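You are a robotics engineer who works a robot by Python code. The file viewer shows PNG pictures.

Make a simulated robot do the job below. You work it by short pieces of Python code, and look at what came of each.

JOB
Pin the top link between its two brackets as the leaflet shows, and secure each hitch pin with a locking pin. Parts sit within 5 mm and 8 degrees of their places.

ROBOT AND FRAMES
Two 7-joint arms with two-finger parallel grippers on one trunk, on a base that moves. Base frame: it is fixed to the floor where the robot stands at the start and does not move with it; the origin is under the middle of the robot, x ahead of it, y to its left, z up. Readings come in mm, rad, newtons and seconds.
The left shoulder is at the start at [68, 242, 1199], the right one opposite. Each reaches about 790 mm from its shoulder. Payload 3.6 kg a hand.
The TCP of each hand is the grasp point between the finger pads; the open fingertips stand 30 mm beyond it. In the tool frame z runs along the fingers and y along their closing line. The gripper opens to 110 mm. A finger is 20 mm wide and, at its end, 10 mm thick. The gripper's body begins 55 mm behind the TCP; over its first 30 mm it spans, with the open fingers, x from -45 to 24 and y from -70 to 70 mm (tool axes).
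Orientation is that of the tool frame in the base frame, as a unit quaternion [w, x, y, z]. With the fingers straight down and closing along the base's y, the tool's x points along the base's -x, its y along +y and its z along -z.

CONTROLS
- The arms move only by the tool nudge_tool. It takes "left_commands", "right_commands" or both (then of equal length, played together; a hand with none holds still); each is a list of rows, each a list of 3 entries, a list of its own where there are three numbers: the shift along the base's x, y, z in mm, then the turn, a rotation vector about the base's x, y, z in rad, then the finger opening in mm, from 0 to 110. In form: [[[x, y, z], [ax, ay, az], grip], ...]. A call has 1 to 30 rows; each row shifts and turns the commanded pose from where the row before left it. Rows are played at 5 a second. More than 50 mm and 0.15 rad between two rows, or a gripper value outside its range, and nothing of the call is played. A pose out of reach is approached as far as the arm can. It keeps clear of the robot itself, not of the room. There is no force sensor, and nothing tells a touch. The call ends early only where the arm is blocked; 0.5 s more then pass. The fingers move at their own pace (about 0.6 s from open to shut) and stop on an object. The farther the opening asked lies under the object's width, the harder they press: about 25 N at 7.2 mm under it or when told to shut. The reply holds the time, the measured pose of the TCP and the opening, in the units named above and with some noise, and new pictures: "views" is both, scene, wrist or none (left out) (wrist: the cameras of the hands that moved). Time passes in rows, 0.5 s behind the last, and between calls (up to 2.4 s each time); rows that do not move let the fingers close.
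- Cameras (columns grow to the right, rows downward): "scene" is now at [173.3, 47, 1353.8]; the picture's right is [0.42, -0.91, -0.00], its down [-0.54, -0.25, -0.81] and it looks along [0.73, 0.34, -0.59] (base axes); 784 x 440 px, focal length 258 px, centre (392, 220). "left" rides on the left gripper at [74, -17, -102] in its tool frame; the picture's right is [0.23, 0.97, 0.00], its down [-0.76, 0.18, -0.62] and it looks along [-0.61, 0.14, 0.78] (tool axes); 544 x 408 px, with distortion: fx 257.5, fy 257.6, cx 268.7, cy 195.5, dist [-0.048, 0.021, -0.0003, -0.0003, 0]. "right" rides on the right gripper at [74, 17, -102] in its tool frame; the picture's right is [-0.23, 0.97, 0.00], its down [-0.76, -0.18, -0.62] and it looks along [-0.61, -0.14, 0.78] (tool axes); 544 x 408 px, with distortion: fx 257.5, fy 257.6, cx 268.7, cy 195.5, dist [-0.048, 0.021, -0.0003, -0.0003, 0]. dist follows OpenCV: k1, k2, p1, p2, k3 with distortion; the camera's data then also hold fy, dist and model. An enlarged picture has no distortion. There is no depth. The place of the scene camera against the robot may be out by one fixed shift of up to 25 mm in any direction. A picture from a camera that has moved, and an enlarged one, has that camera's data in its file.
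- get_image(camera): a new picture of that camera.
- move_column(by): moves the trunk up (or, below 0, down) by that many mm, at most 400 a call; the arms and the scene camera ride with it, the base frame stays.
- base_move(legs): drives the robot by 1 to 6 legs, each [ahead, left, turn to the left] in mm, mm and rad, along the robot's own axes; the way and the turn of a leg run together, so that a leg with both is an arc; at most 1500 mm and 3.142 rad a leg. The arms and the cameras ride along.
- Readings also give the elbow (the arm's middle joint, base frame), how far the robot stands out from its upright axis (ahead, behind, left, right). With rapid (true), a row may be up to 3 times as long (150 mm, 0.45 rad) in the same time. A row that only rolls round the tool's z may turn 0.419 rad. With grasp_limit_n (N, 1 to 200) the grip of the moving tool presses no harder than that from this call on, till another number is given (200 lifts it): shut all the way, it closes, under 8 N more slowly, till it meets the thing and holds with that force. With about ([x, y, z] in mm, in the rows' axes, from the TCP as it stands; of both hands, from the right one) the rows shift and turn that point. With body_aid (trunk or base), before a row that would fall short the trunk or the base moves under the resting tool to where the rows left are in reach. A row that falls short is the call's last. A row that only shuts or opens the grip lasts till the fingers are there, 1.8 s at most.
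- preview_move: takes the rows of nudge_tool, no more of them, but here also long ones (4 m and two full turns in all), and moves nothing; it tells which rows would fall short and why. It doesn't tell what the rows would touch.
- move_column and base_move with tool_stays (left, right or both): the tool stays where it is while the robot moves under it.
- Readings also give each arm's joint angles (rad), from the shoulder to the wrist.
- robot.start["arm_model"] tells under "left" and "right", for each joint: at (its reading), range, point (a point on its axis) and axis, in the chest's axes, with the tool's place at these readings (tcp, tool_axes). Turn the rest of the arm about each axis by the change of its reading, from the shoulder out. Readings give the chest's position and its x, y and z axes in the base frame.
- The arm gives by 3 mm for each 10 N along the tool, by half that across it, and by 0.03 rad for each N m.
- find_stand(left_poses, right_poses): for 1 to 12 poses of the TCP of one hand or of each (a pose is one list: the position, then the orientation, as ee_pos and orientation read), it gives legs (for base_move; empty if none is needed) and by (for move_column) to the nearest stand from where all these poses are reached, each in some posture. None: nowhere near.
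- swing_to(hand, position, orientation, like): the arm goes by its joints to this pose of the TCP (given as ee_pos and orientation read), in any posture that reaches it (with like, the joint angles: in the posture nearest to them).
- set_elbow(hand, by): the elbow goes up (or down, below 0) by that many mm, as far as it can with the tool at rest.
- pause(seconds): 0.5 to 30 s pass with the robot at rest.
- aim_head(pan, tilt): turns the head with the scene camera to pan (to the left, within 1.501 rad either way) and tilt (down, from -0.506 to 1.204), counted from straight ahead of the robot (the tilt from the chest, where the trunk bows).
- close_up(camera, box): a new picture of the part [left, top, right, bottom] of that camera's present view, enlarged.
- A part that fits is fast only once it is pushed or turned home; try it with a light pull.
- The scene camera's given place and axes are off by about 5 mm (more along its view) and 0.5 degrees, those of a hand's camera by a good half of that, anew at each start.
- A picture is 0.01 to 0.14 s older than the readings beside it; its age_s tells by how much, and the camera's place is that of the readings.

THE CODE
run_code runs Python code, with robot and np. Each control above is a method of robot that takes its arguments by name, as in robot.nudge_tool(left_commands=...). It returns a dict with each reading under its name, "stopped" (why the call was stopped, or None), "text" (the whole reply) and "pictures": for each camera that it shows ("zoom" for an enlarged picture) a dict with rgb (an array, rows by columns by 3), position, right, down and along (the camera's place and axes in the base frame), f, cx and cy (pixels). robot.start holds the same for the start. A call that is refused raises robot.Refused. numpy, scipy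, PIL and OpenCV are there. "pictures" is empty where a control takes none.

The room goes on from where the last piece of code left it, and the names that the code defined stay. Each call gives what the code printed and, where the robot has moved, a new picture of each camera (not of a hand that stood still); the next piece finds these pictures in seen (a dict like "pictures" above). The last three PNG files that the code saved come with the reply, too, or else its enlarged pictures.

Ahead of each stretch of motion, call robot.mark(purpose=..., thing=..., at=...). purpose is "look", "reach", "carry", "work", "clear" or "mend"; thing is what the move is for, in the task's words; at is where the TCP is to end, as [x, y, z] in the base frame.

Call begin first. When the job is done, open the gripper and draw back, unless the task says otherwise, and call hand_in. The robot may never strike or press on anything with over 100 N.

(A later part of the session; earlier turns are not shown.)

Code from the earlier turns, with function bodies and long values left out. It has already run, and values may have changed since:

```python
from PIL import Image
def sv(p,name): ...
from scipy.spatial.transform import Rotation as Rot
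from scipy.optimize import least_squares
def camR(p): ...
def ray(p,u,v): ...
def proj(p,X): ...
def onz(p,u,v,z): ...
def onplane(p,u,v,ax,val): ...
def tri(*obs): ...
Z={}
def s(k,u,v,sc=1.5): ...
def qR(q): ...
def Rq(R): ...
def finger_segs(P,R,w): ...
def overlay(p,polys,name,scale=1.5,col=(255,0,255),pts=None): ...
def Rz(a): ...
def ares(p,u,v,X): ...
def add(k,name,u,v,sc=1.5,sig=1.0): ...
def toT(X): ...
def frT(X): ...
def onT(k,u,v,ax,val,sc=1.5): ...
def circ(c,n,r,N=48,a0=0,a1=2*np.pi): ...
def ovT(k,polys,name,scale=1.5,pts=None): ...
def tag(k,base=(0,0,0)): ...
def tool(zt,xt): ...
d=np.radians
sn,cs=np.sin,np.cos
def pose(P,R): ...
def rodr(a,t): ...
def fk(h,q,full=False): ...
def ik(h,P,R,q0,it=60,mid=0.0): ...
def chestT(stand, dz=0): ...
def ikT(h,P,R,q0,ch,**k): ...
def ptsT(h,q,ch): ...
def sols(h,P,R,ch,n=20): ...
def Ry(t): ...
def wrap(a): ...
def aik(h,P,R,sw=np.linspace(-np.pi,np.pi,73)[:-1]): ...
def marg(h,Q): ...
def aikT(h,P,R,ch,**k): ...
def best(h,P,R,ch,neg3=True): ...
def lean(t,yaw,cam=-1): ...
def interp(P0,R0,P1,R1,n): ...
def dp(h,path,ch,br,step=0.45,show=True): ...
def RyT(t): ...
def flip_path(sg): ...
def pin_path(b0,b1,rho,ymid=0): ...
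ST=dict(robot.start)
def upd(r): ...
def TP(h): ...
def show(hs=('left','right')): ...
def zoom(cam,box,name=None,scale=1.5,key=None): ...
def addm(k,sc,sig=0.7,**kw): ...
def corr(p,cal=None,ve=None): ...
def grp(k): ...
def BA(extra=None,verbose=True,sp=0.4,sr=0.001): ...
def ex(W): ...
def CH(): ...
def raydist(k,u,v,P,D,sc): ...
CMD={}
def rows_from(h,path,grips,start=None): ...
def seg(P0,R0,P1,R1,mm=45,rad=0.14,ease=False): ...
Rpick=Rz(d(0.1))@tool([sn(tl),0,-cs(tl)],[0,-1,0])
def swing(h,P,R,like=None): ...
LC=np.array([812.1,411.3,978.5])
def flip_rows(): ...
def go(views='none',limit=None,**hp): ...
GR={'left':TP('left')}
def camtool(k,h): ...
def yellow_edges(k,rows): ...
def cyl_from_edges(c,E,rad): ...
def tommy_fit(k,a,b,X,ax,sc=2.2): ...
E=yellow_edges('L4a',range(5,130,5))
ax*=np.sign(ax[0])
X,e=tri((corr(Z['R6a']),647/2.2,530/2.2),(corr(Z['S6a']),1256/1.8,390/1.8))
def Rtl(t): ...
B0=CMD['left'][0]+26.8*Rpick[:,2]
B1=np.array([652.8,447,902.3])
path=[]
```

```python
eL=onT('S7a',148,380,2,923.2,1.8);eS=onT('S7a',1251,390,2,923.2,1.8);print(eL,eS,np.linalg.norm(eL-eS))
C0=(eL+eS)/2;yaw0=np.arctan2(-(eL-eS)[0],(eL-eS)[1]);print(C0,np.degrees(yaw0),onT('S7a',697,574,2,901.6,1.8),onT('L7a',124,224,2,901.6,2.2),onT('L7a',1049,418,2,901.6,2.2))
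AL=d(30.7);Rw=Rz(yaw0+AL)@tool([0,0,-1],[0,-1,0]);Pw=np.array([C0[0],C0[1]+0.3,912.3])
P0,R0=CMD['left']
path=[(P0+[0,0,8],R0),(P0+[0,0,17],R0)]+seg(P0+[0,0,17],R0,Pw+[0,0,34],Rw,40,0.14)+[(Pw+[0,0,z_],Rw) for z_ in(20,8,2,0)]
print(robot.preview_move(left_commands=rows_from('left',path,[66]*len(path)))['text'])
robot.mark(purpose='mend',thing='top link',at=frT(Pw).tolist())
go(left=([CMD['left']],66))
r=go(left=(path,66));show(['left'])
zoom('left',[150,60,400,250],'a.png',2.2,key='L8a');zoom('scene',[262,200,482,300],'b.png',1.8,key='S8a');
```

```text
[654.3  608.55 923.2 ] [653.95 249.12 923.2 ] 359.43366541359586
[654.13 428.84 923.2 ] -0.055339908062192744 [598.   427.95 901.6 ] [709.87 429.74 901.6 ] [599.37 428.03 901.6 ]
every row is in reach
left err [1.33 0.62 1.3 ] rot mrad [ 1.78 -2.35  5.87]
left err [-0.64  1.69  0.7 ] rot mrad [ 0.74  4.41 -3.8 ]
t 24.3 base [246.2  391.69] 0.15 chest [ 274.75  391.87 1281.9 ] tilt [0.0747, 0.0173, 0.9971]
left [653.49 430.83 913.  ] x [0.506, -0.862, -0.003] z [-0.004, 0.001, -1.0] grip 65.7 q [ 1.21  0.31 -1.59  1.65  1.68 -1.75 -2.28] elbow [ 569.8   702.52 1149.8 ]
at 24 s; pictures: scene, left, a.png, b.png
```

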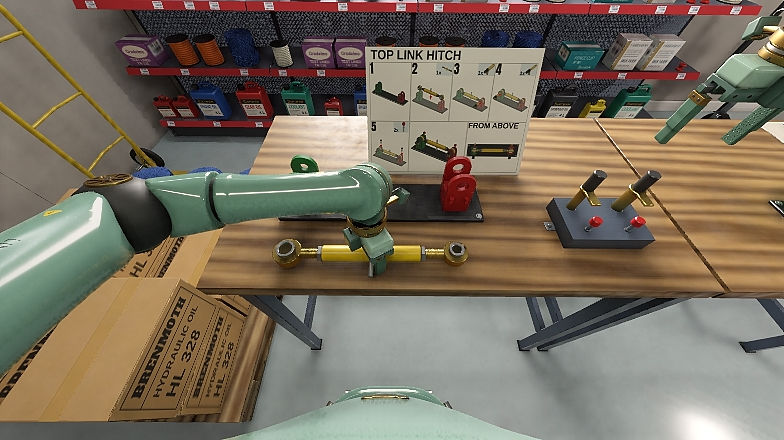

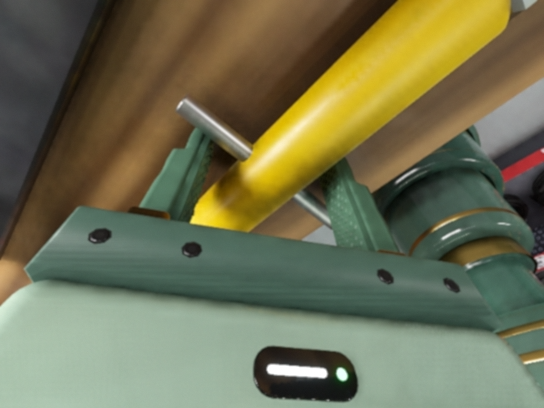

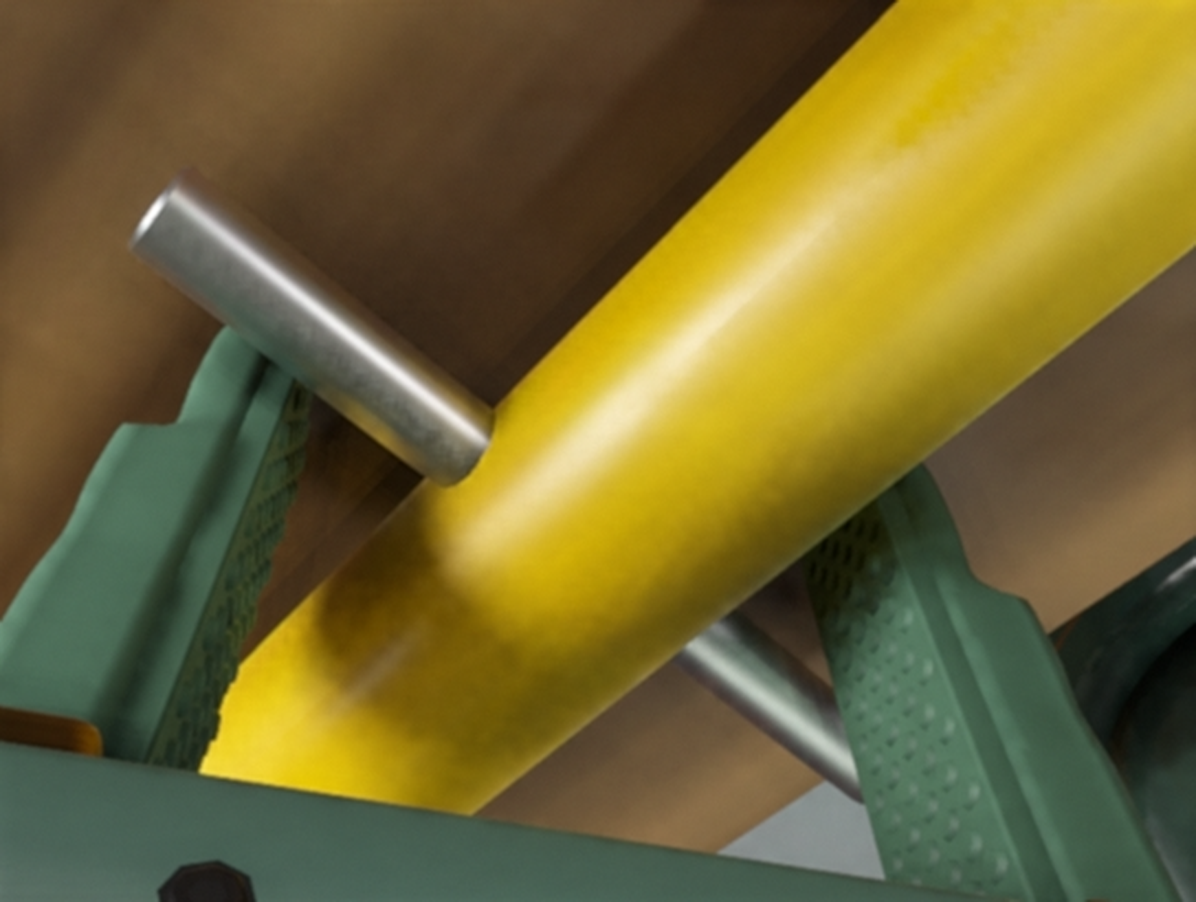

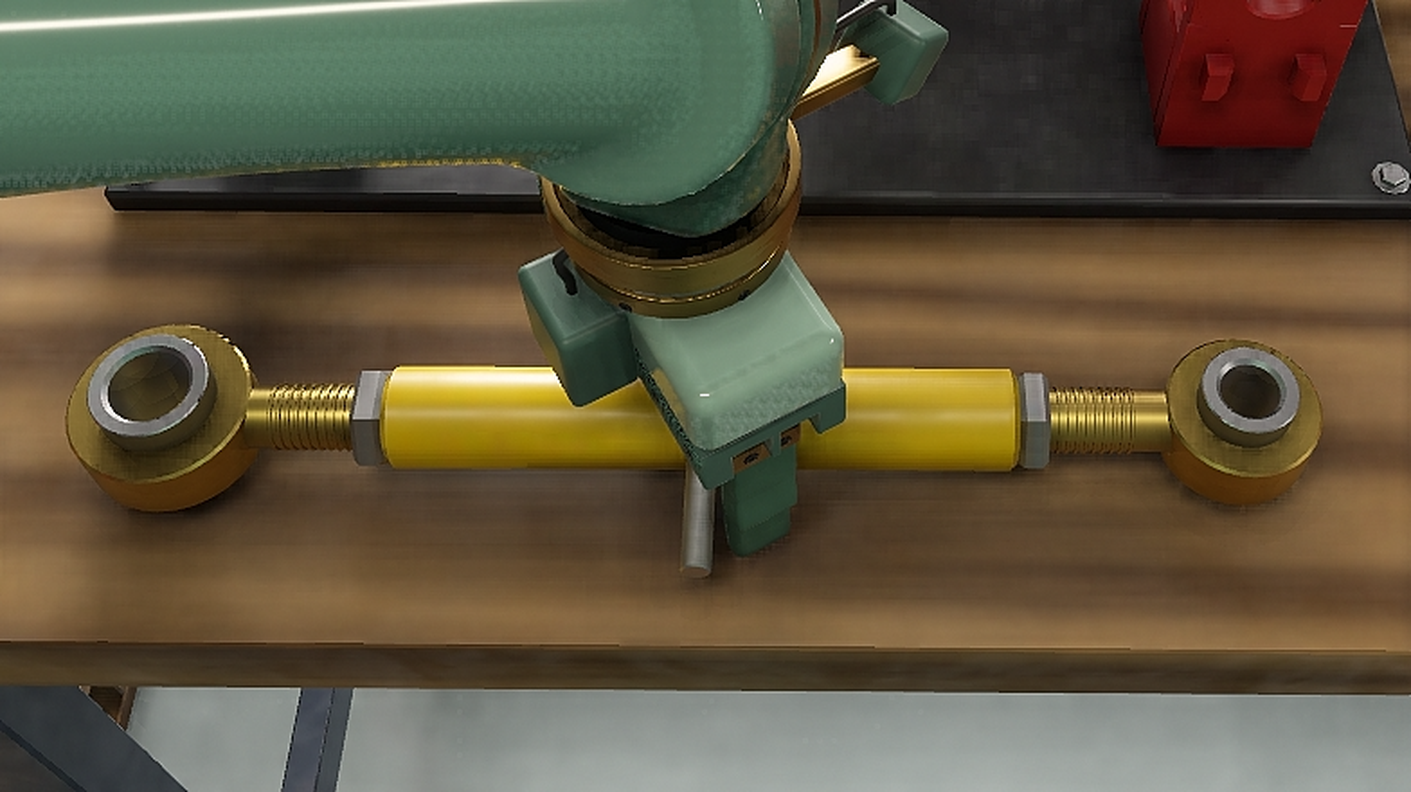

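```python
Pw2=Pw+[0.4,-1.4,0]
r=go(left=([(Pw2,Rw)]*2,[60,0]));print(ST['time_s'],ST['left_grip_width'])
for i in range(2):
    upd(robot.pause(seconds=0.6));print(ST['time_s'],ST['left_grip_width'])
show(['left'])
zoom('left',[150,60,400,250],'a.png',2.2,key='L9a');zoom('scene',[262,200,482,300],'b.png',1.8,key='S9a');
```

```text
left err [-0.76  2.52  1.1 ] rot mrad [1.18 1.62 9.58]
25.4 50.5
26.0 50.5
26.6 50.5
t 26.6 base [246.2  391.69] 0.15 chest [ 273.72  393.23 1282.2 ] tilt [0.0742, 0.0176, 0.9971]
left [653.77 430.25 913.4 ] x [0.518, -0.855, -0.002] z [-0.002, 0.001, -1.0] grip 50.5 q [ 1.21  0.3  -1.59  1.64  1.68 -1.75 -2.27] elbow [ 568.02  701.9  1151.9 ]
at 27 s; pictures: scene, left, a.png, b.png
```

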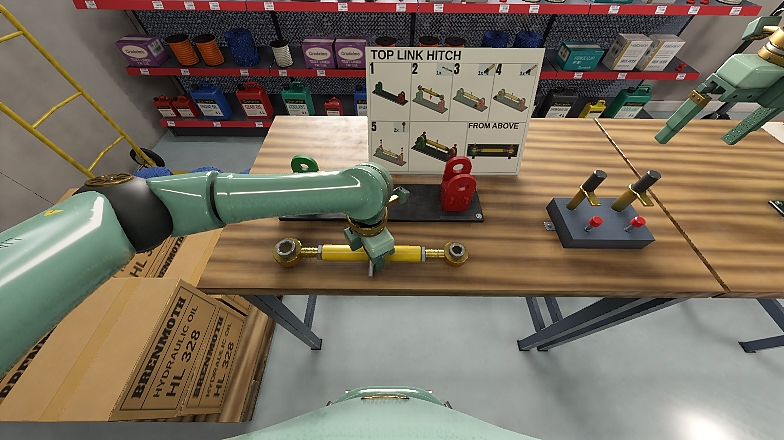

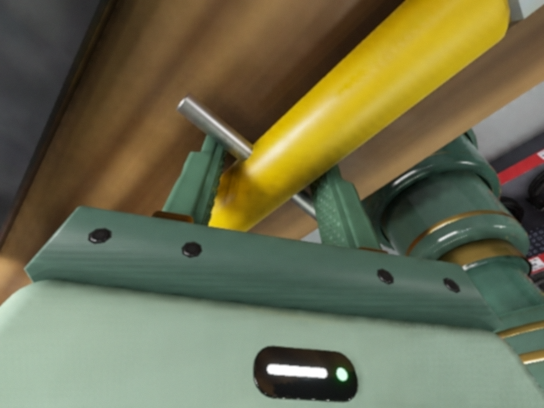

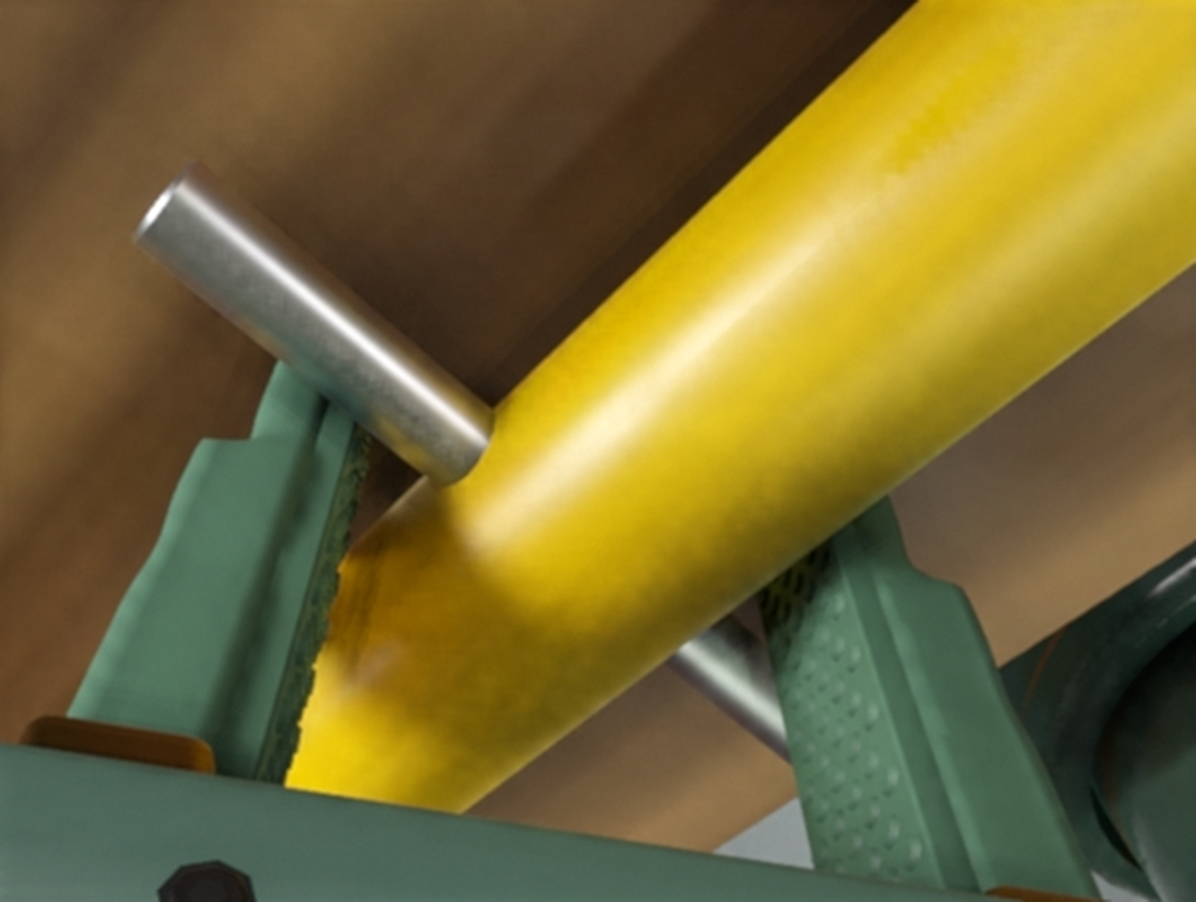

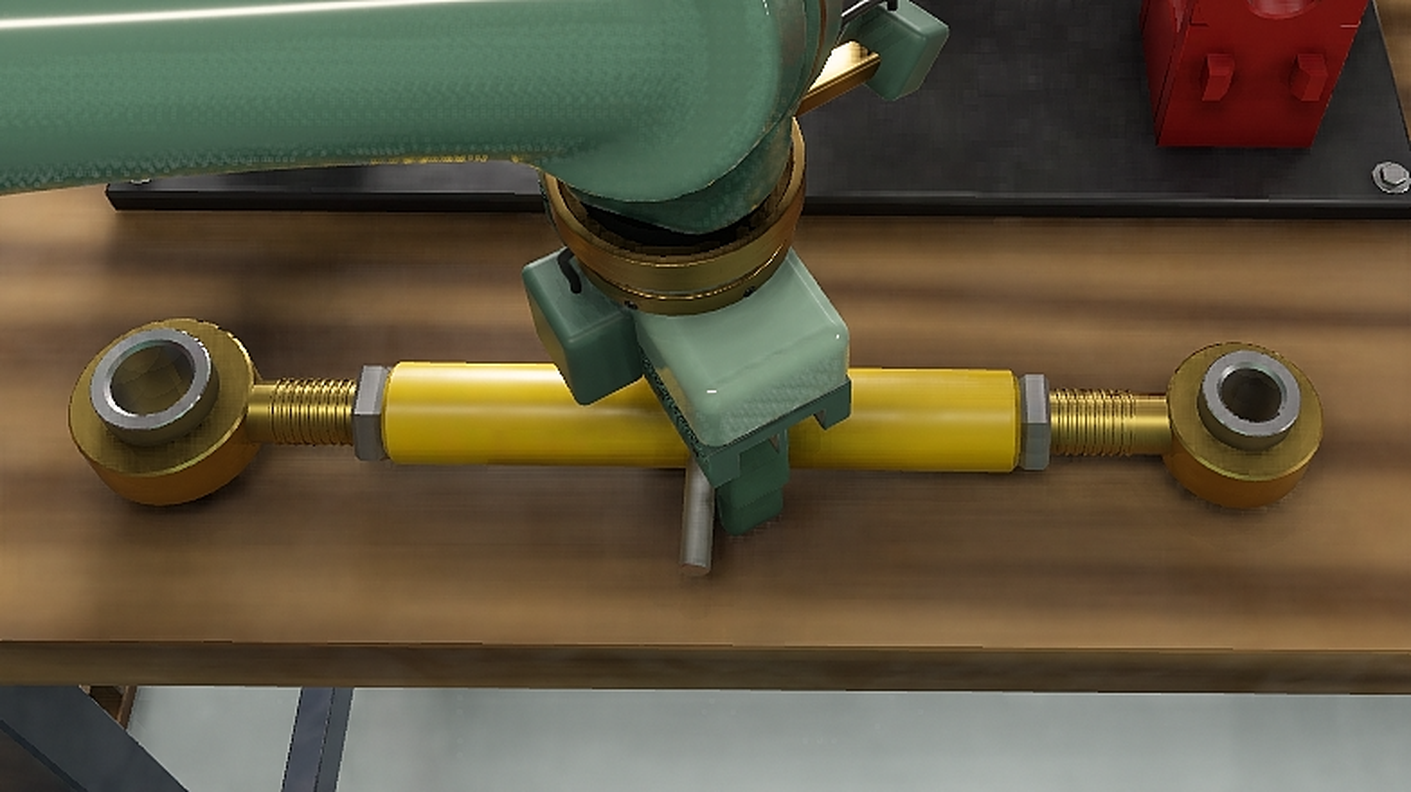

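```python
GR['left']=TP('left')
Rflip=Rot.from_rotvec(np.pi*np.array([1,0,-1])/np.sqrt(2)).as_matrix()
robot.mark(purpose='carry',thing='top link',at=frT(LC-[11,0,0]).tolist())
r=go(left=([(Pw2+[0,0,z_],Rw) for z_ in (1,3,6,10,15,19,21)],0));show(['left'])
zoom('left',[150,60,400,250],'a.png',2.2,key='L10a');zoom('scene',[262,200,482,300],'b.png',1.8,key='S10a');zoom('right',[0,160,110,245],'c.png',2.2,key='R10a');
```

```text
left err [ 0.83 -0.41 -0.3 ] rot mrad [-2.06  3.97  2.5 ]
t 28.3 base [246.2  391.69] 0.15 chest [ 275.12  391.27 1281.  ] tilt [0.0757, 0.0175, 0.997]
left [655.36 427.33 933.  ] x [0.512, -0.859, -0.0] z [-0.004, -0.002, -1.0] grip 50.5 q [ 1.25  0.31 -1.59  1.68  1.74 -1.78 -2.24] elbow [ 573.66  701.44 1161.6 ]
at 28 s; pictures: scene, left, a.png, b.png, c.png
```

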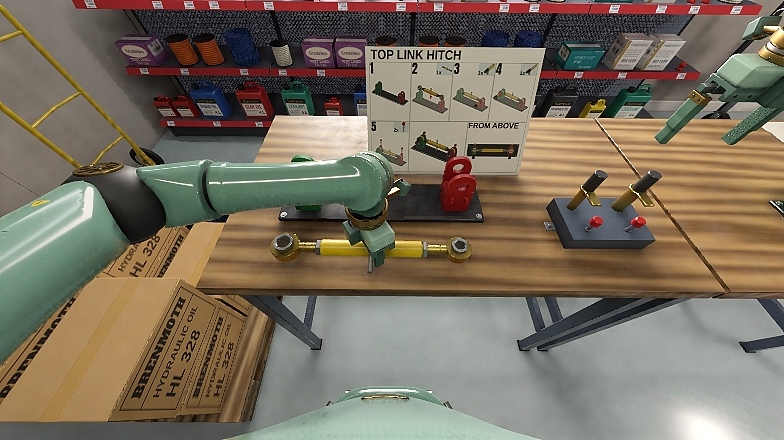

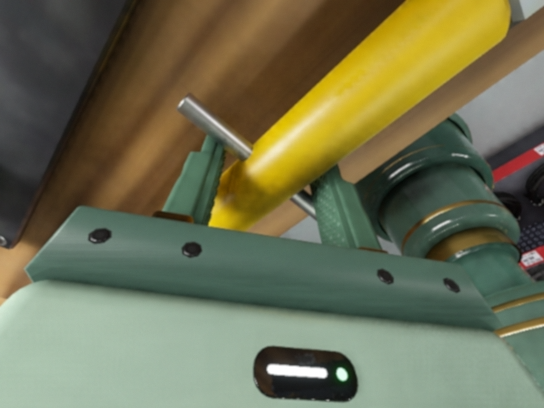

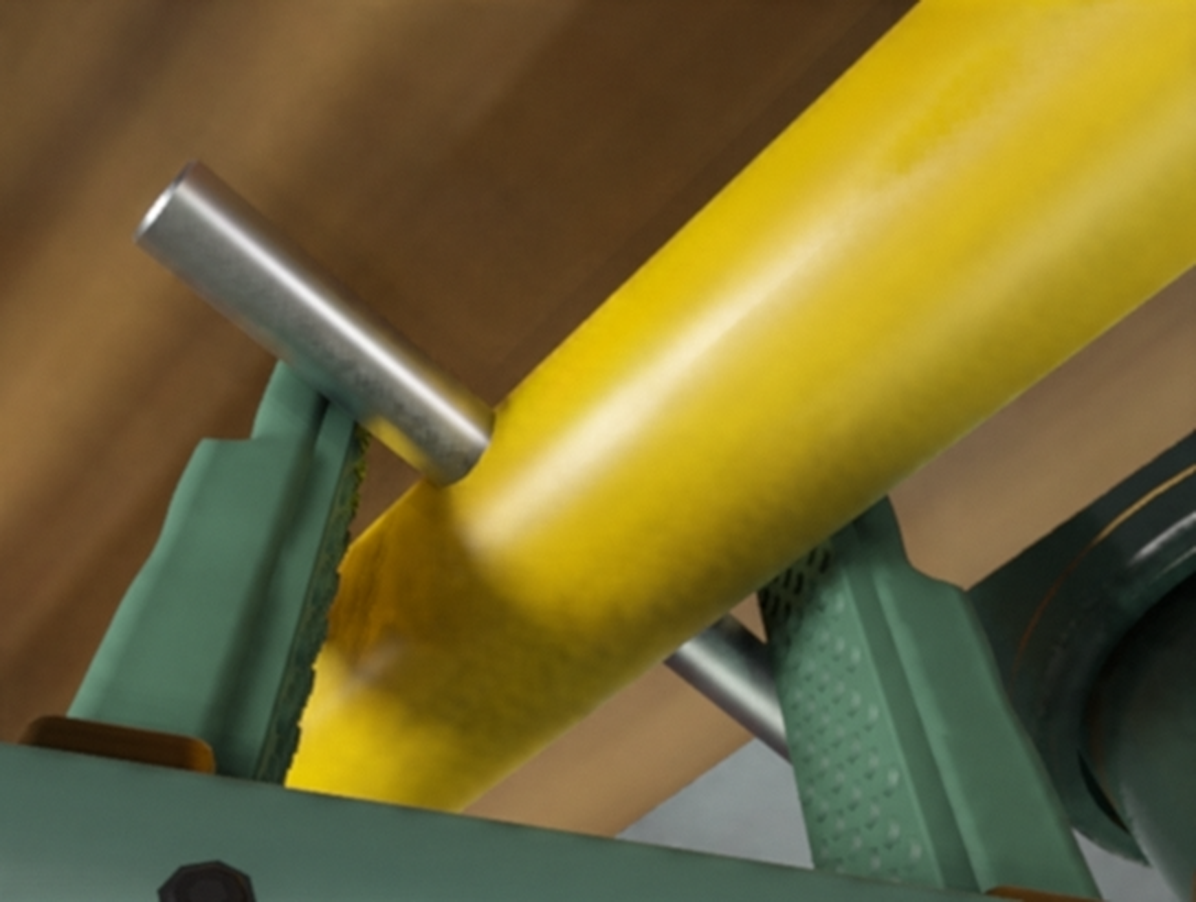

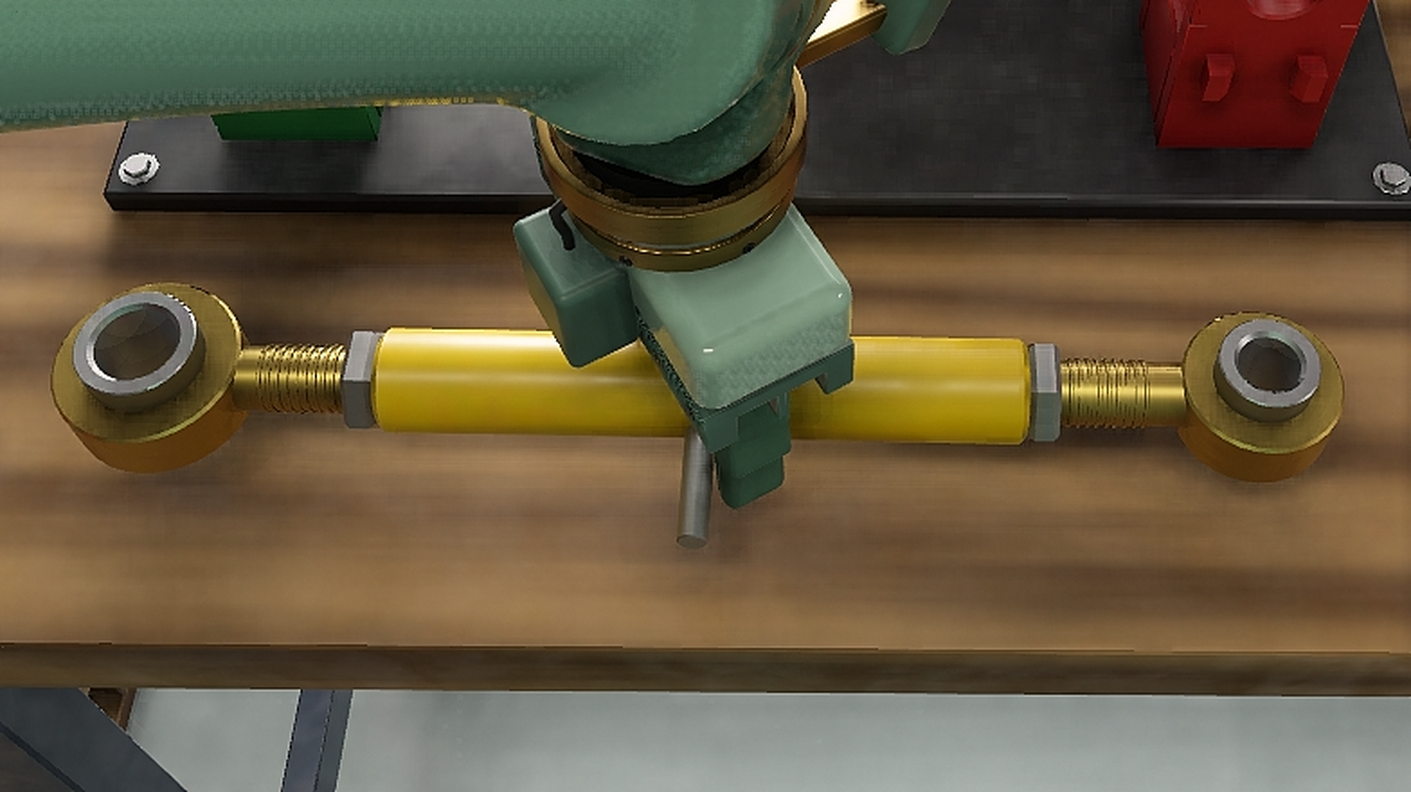

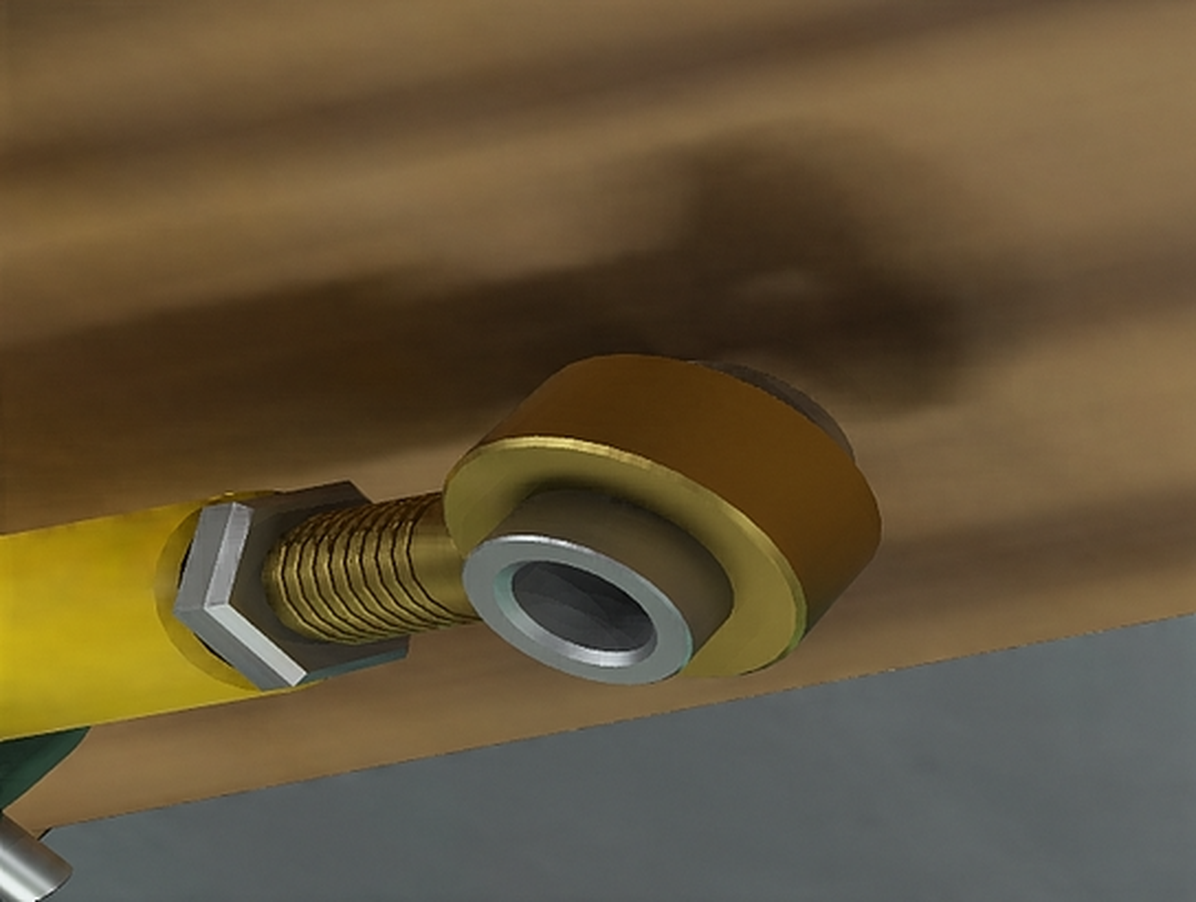

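```python
eL=onT('S9a',151,373,2,923.2,1.8);eS=onT('S9a',1251,392,2,923.2,1.8)
Cl=(eL+eS)/2;Cl[2]=901.5;yl=np.arctan2(-(eL-eS)[0],(eL-eS)[1]);Pg,Rg=GR['left']
LK_t=Rg.T@(Cl-Pg);LK_R=Rg.T@Rz(yl);print(Cl,np.degrees(yl),LK_t)   # link frame: x bar, y toward large eye, z bore
def hand_for(C,Rl): R=Rl@LK_R.T;return np.array(C)-R@LK_t,R
LC=np.array([812.0,411.0,979.6]);Rl_end=Rz(d(0.06))@Rflip
P0,R0=CMD['left'];Cs=P0+R0@LK_t;Rls=R0@LK_R;ys=np.arctan2(Rls[1,0],Rls[0,0])
def sm(t): t=np.clip(t,0,1);return t*t*(3-2*t)
def ramp(t,e=0.15):
    t=np.clip(t,0,1);v=1/(1-e)
    return v*t*t/(2*e) if t<e else (1-v*(1-t)**2/(2*e) if t>1-e else v*(t-e/2))
N=46;fp=[];LKP=[]
for i in range(1,N+1):
    zz=Cs[2]+(1065-Cs[2])*sm(i/9)-12*sm((i-40)/6)
    ya=ys+(np.pi+d(0.06)-ys)*ramp((i-4)/28)
    pi_=np.pi/2*ramp((i-28)/17,0.2)
    aa=Cs[0]+(725-Cs[0])*sm((i-3)/12)+(LC[0]-725)*sm((i-27)/17);bb=Cs[1]+(LC[1]-Cs[1])*sm(i/30)
    Rl=Ry(-pi_)@Rz(ya);fp.append(hand_for([aa,bb,zz],Rl));LKP.append((np.array([aa,bb,zz]),Rl))
print(np.round(Rl,3),fp[-1][0]);rw=rows_from('left',fp,[0]*N);print(max(np.linalg.norm(x[0]) for x in rw),max(np.linalg.norm(x[1]) for x in rw))
for i in range(0,N,4):
    C,Rl=LKP[i];print(i,C+210*Rl[:,1],C-206*Rl[:,1])
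pv=fp[1::2]+[hand_for(LC,Rl_end)]
print(robot.preview_move(left_commands=rows_from('left',pv,[0]*len(pv)))['text'])
```

```text
[654.5  428.96 901.5 ] -0.5791304281290756 [ 1.51  0.03 11.9 ]
[[-0.  0. -1.]
 [-0. -1.  0.]
 [-1.  0.  0.]] [ 800.1   409.71 1053.75]
24.134546876264622 0.1328710569889945
0 [659.4  636.33 926.33] [651.21 220.41 926.33]
4 [ 661.25  635.28 1005.12] [ 659.63  219.28 1005.12]
8 [ 615.05  619.21 1065.  ] [ 763.79  230.71 1065.  ]
12 [ 555.71  551.25 1065.  ] [ 880.83  291.73 1065.  ]
16 [ 517.12  446.94 1065.  ] [ 928.92  387.98 1065.  ]
20 [ 530.71  334.63 1065.  ] [ 915.59  492.51 1065.  ]
24 [ 597.91  244.97 1065.  ] [ 849.67  576.13 1065.  ]
28 [ 698.76  203.14 1064.5 ] [ 757.34  615.   1065.49]
32 [ 750.07  201.   1065.08] [ 749.66  617.   1064.92]
36 [ 780.04  201.   1065.16] [ 779.75  617.   1064.84]
40 [ 804.89  201.   1064.32] [ 804.77  617.   1063.9 ]
44 [ 812.    201.   1054.11] [ 812.    617.   1053.67]
every row is in reach
at 28 s; pictures: scene
```

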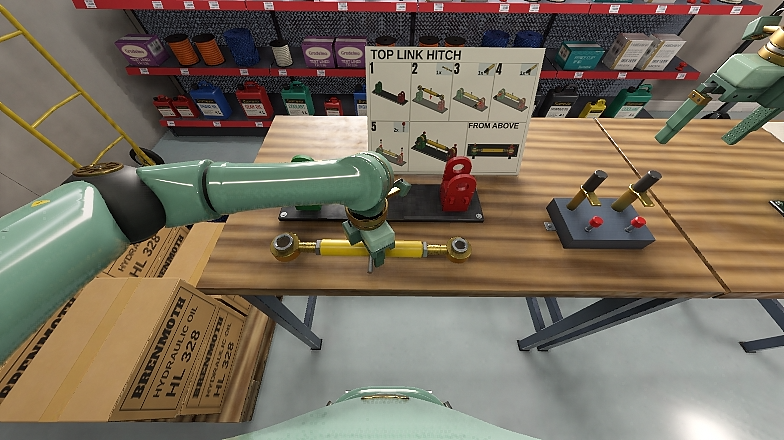

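```python
f1=[];f2=[]
for i in range(1,31):
    zz=Cs[2]+(1065-Cs[2])*sm(i/9);ya=ys+(np.pi+d(0.06)-ys)*ramp((i-4)/26)
    f1.append(hand_for([Cs[0]+(735-Cs[0])*sm((i-3)/14),Cs[1]+(LC[1]-Cs[1])*sm(i/30),zz],Rz(ya)))
for i in range(1,17):
    f2.append(hand_for([735+(LC[0]-735)*sm(i/15),LC[1],1065-12*sm((i-10)/6)],Rz(d(0.06))@Ry(-np.pi/2*ramp(i/15,0.2))@Rz(np.pi)))
r=go(left=(f1,0));show(['left'])
zoom('left',[150,60,400,250],'c.png',1,key='L11a')
if not r['stopped'] and abs(ST['left_grip_width']-50.5)<1.5:
    r=go(left=(f2,0));show(['left'])
    zoom('left',[150,60,400,250],'a.png',2.2,key='L12a');zoom('scene',[262,100,500,235],'b.png',1.8,key='S12a')
```

```text
left err [ 1.37 -0.35 -0.9 ] rot mrad [ 2.79  0.47 -7.47]
t 34.7 base [246.2  391.69] 0.15 chest [ 275.57  390.96 1280.7 ] tilt [0.0762, 0.0173, 0.9969]
left [ 737.11  409.37 1076.  ] x [-0.521, 0.854, 0.001] z [0.001, 0.002, -1.0] grip 50.7 q [ 1.94  0.12 -2.04  1.41  2.36 -1.44  0.54] elbow [ 598.2   646.54 1356.6 ]
left err [ 1.03  0.71 -1.45] rot mrad [-2.23  8.71 -5.38]
t 38.2 base [246.2  391.69] 0.15 chest [ 275.77  391.43 1278.8 ] tilt [0.0771, 0.0176, 0.9969]
left [ 801.13  410.41 1052.3 ] x [0.001, 0.849, -0.528] z [1.0, -0.005, -0.007] grip 50.6 q [ 1.55  0.09 -2.22  1.67  0.54 -2.01  1.87] elbow [ 601.21  639.9  1231.4 ]
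at 38 s; pictures: scene, left, c.png, a.png, b.png
```

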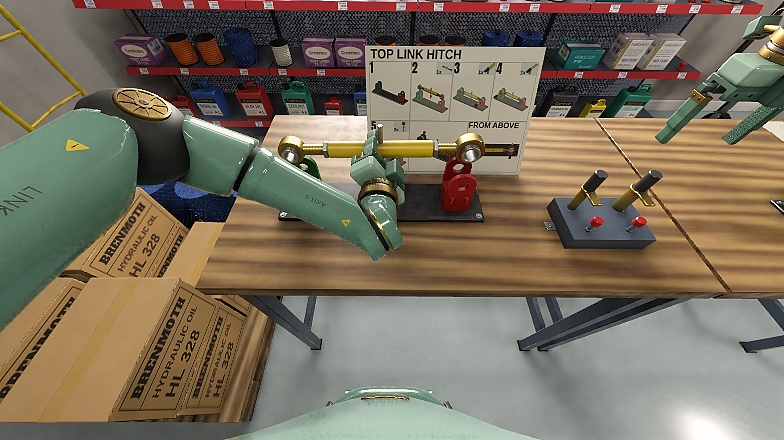

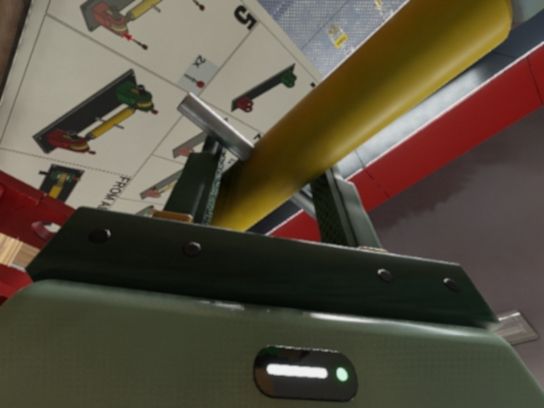

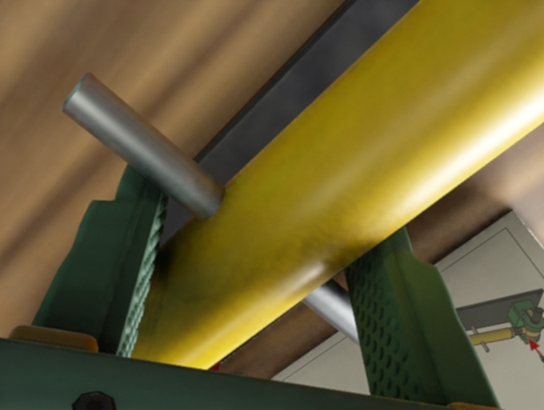

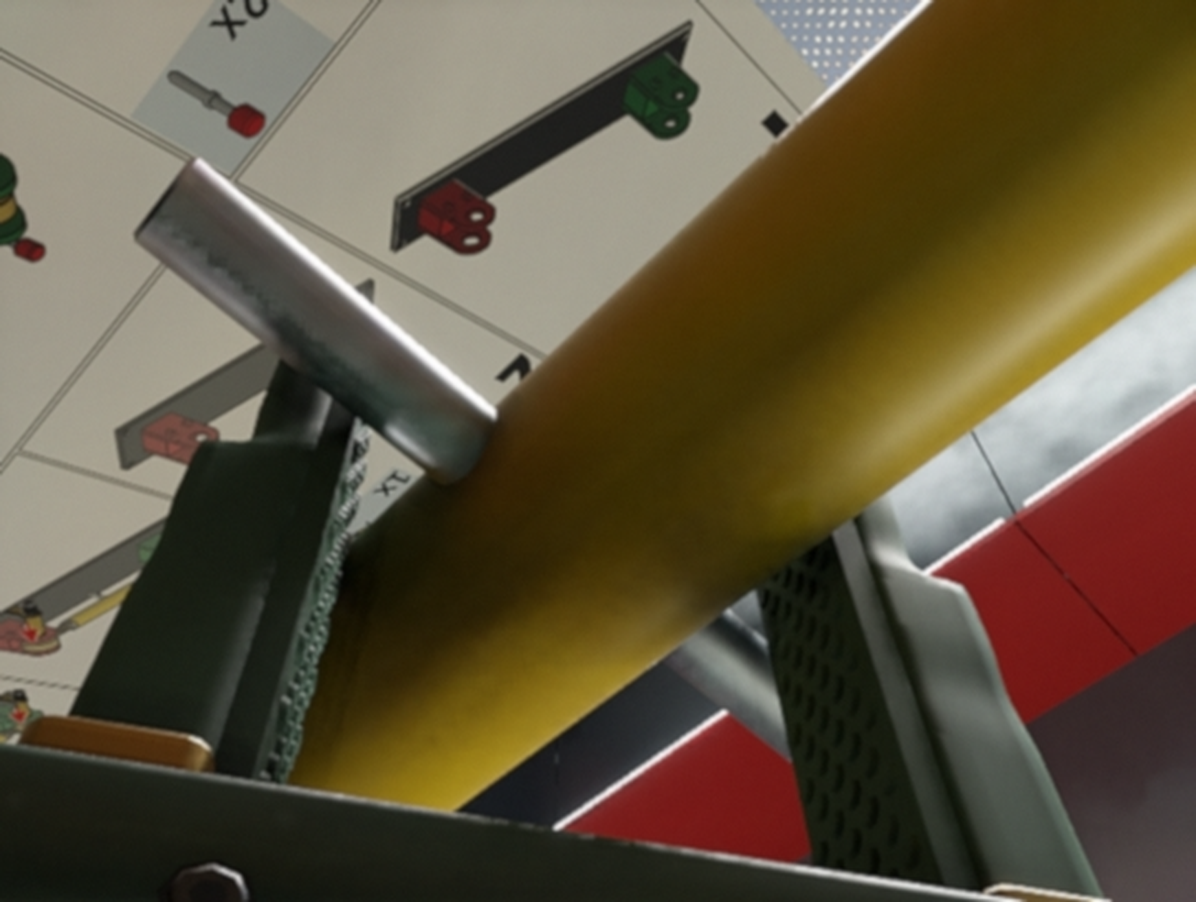

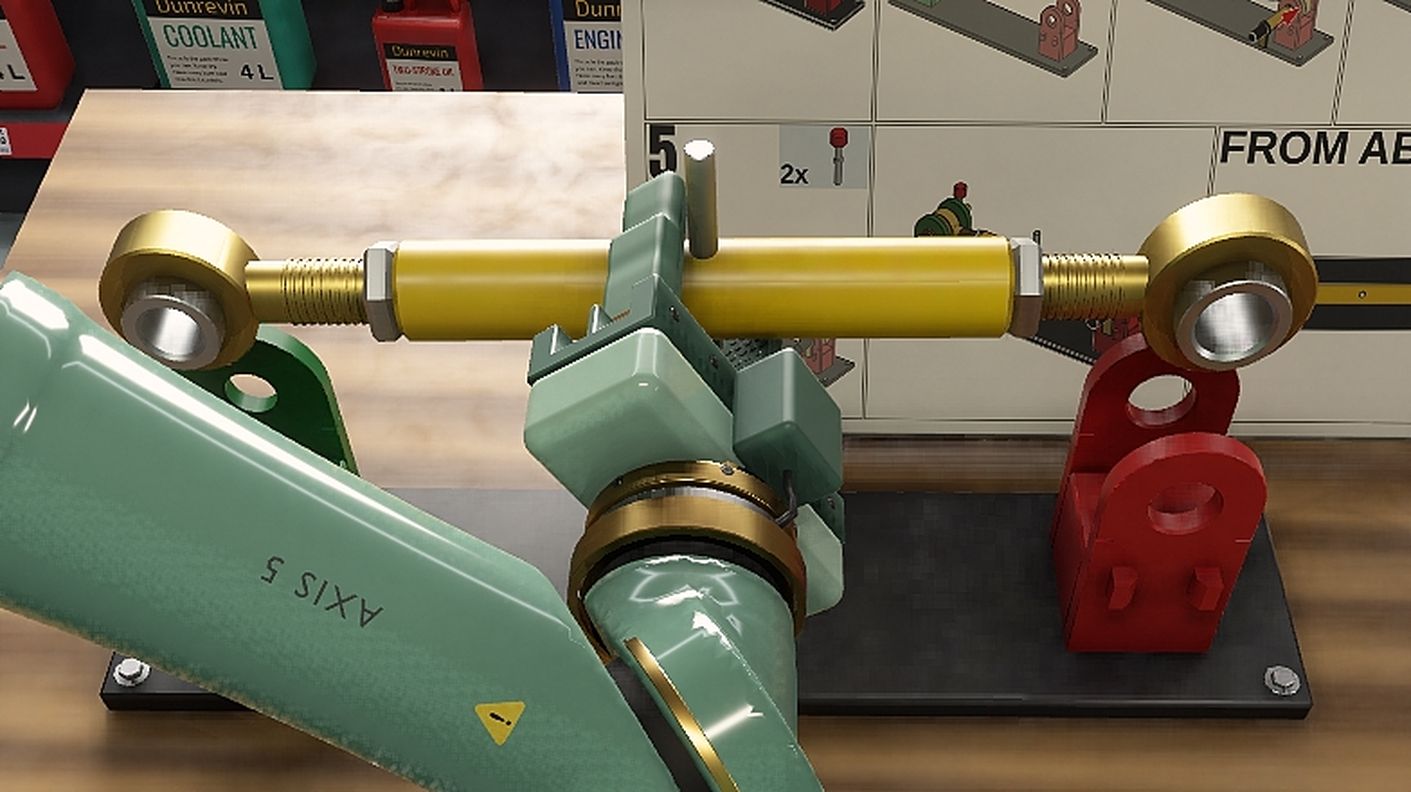

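```python
from scipy.ndimage import gaussian_filter,map_coordinates
def camT(k):
    p=corr(Z[k]);q=dict(p)
    for a in('position','right','down','along'): q[a]=toT(p[a])
    return q
def edge_pts(k,curve,rng_=3.0,sig=0.8,thr=6):
    """curve: Nx3 in bench axes. returns indices, edge pixel, normal"""
    c=camT(k);uv=proj(c,curve);tn=np.gradient(uv,axis=0);tn/=np.linalg.norm(tn,axis=1)[:,None]+1e-9;nn=np.c_[-tn[:,1],tn[:,0]]
    key=('g',sig)
    if key not in Z[k]: Z[k][key]=gaussian_filter(Z[k]['rgb'].astype(float),(sig,sig,0))
    im=Z[k][key];ts=np.arange(-rng_-.5,rng_+.51,0.25);idx=[];E=[];N_=[]
    H,Wd=im.shape[:2]
    for i,(p,n) in enumerate(zip(uv,nn)):
        if not(3<p[0]<Wd-3 and 3<p[1]<H-3): continue
        pr=0
        for o in(-1,0,1):
            S=p+o*tn[i]+ts[:,None]*n;pr=pr+np.stack([map_coordinates(im[...,ch_],[S[:,1],S[:,0]],order=1,mode='nearest') for ch_ in range(3)],1)/3
        g=np.linalg.norm(pr[4:]-pr[:-4],axis=1);tt=ts[2:-2];j=(g*np.exp(-0.5*(tt/rng_/1.2)**2)).argmax()
        if g[j]<thr or j in(0,len(g)-1): continue
        lo,hi=max(0,j-3),min(len(g),j+4);w=np.maximum(g[lo:hi]-0.7*g[j],0);t=(w*tt[lo:hi]).sum()/w.sum()
        idx.append(i);E.append(p+t*n);N_.append(n)
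    return np.array(idx,int),np.array(E).reshape(-1,2),np.array(N_).reshape(-1,2)
def efit(model,x0,sig0,ranges=(5,3,2,1.5),esig=0.5,verbose=True):
    """model(x)-> list of (key,curve). priors sig0 about x0"""
    x=np.array(x0,float);x0=x.copy();sig0=np.array(sig0,float);cams={}
    for rg_ in ranges:
        M=[edge_pts(k,cv,rg_) for k,cv in model(x)]
        def f(x):
            r=[]
            for (k,cv),(i,E,N_) in zip(model(x),M):
                if k not in cams: cams[k]=camT(k)
                if len(i): r.append(((proj(cams[k],cv[i])-E)*N_).sum(1)/esig)
            return np.r_[np.concatenate(r),(x-x0)/sig0]
        s_=least_squares(f,x,loss='cauchy',x_scale=sig0);x=s_.x
    cov=np.linalg.inv(s_.jac.T@s_.jac)
    if verbose: print('fit',x,'sd',np.sqrt(np.diag(cov)),'med px',np.median(np.abs(s_.fun[:-len(x)]))*esig,'n',len(s_.fun)-len(x))
    return x
def ovm(k,items,name,scale=1.8):
    overlay(camT(k),[cv for kk,cv in items if kk==k],name,scale)
def sil(k,P0,P1,r0,r1=None,n=20):
    r1=r0 if r1 is None else r1;o=camT(k)['position'];P0=np.array(P0,float);P1=np.array(P1,float);ax=(P1-P0)/np.linalg.norm(P1-P0)
    v=o-P0;v-=ax*(v@ax);D=np.linalg.norm(v);v/=D;w=np.cross(ax,v);out=[]
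    for sg in(1,-1):
        pts=[]
        for t in np.linspace(0,1,n):
            r_=r0+(r1-r0)*t;c_=r_/D;pts.append(P0+(P1-P0)*t+r_*(c_*v+sg*np.sqrt(1-c_*c_)*w))
        out.append((k,np.array(pts)))
    return out
# link dimensions from the pictures of it lying on the bench
def lying(x):
    it=[];eL=np.array([x[0],x[1],x[2]]);eS=np.array([x[3],x[4],x[2]]);up=np.array([0,0,1.])
    for e,ks,ro,ri in((eL,['S1a','R1b'],x[5],x[6]),(eS,['S1b','R1a'],x[7],x[8])):
        for k in ks: it+=[(k,circ(e-0.5*up,up,ro)),(k,circ(e,up,ri))]
    return it
xl=efit(lying,[652.2,607.8,923.3,652.8,249.1,19.5,14.5,16,11.3],[2]*9)
zoom('scene',[272,125,342,180],None,key='S12g');zoom('scene',[430,125,500,215],None,key='S12r')
P,R=TP('left');Cp=P+R@LK_t;Rp=R@LK_R;print(Cp,Rp)
def held(x,keys=('S12g','S12r','S12a'),bar=True):
    C=x[:3];Rl=Rot.from_rotvec(x[3:6]/1000).as_matrix()@Rp;it=[];n=Rl[:,2]
    for k,sg,ro,ri in((keys[0],-1,xl[7],xl[8]),(keys[1],1,xl[5],xl[6])):
        if k: e=C+sg*180*Rl[:,1];it+=[(k,circ(e+21.3*n,n,ro)),(k,circ(e+21.8*n,n,ri))]
    if bar: it+=sil(keys[2],C+55*Rl[:,1],C+100*Rl[:,1],17)+sil(keys[2],C-60*Rl[:,1],C-100*Rl[:,1],17)+sil(keys[2],C-25*Rl[:,0],C-50*Rl[:,0],4.5)
    return it
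x=efit(held,np.r_[Cp,0,0,0],[2,2,2,8,5,5])
ovm('S12g',held(x),'a.png');ovm('S12r',held(x),'b.png')
```

```text
fit [653.3  608.23 923.13 653.28 248.91  19.    13.87  15.65  11.22] sd [0.07 0.09 0.16 0.07 0.06 0.04 0.08 0.04 0.04] med px 0.23075933709734647 n 355
[ 813.03  411.64 1051.45] [[-0.01 -0.   -1.  ]
 [-0.   -1.    0.  ]
 [-1.    0.    0.01]]
fit [ 810.46  409.42 1053.99   13.48   15.36   24.46] sd [0.11 0.05 0.11 0.81 3.18 0.99] med px 0.38024580316826717 n 197
at 38 s; pictures: a.png, b.png
```

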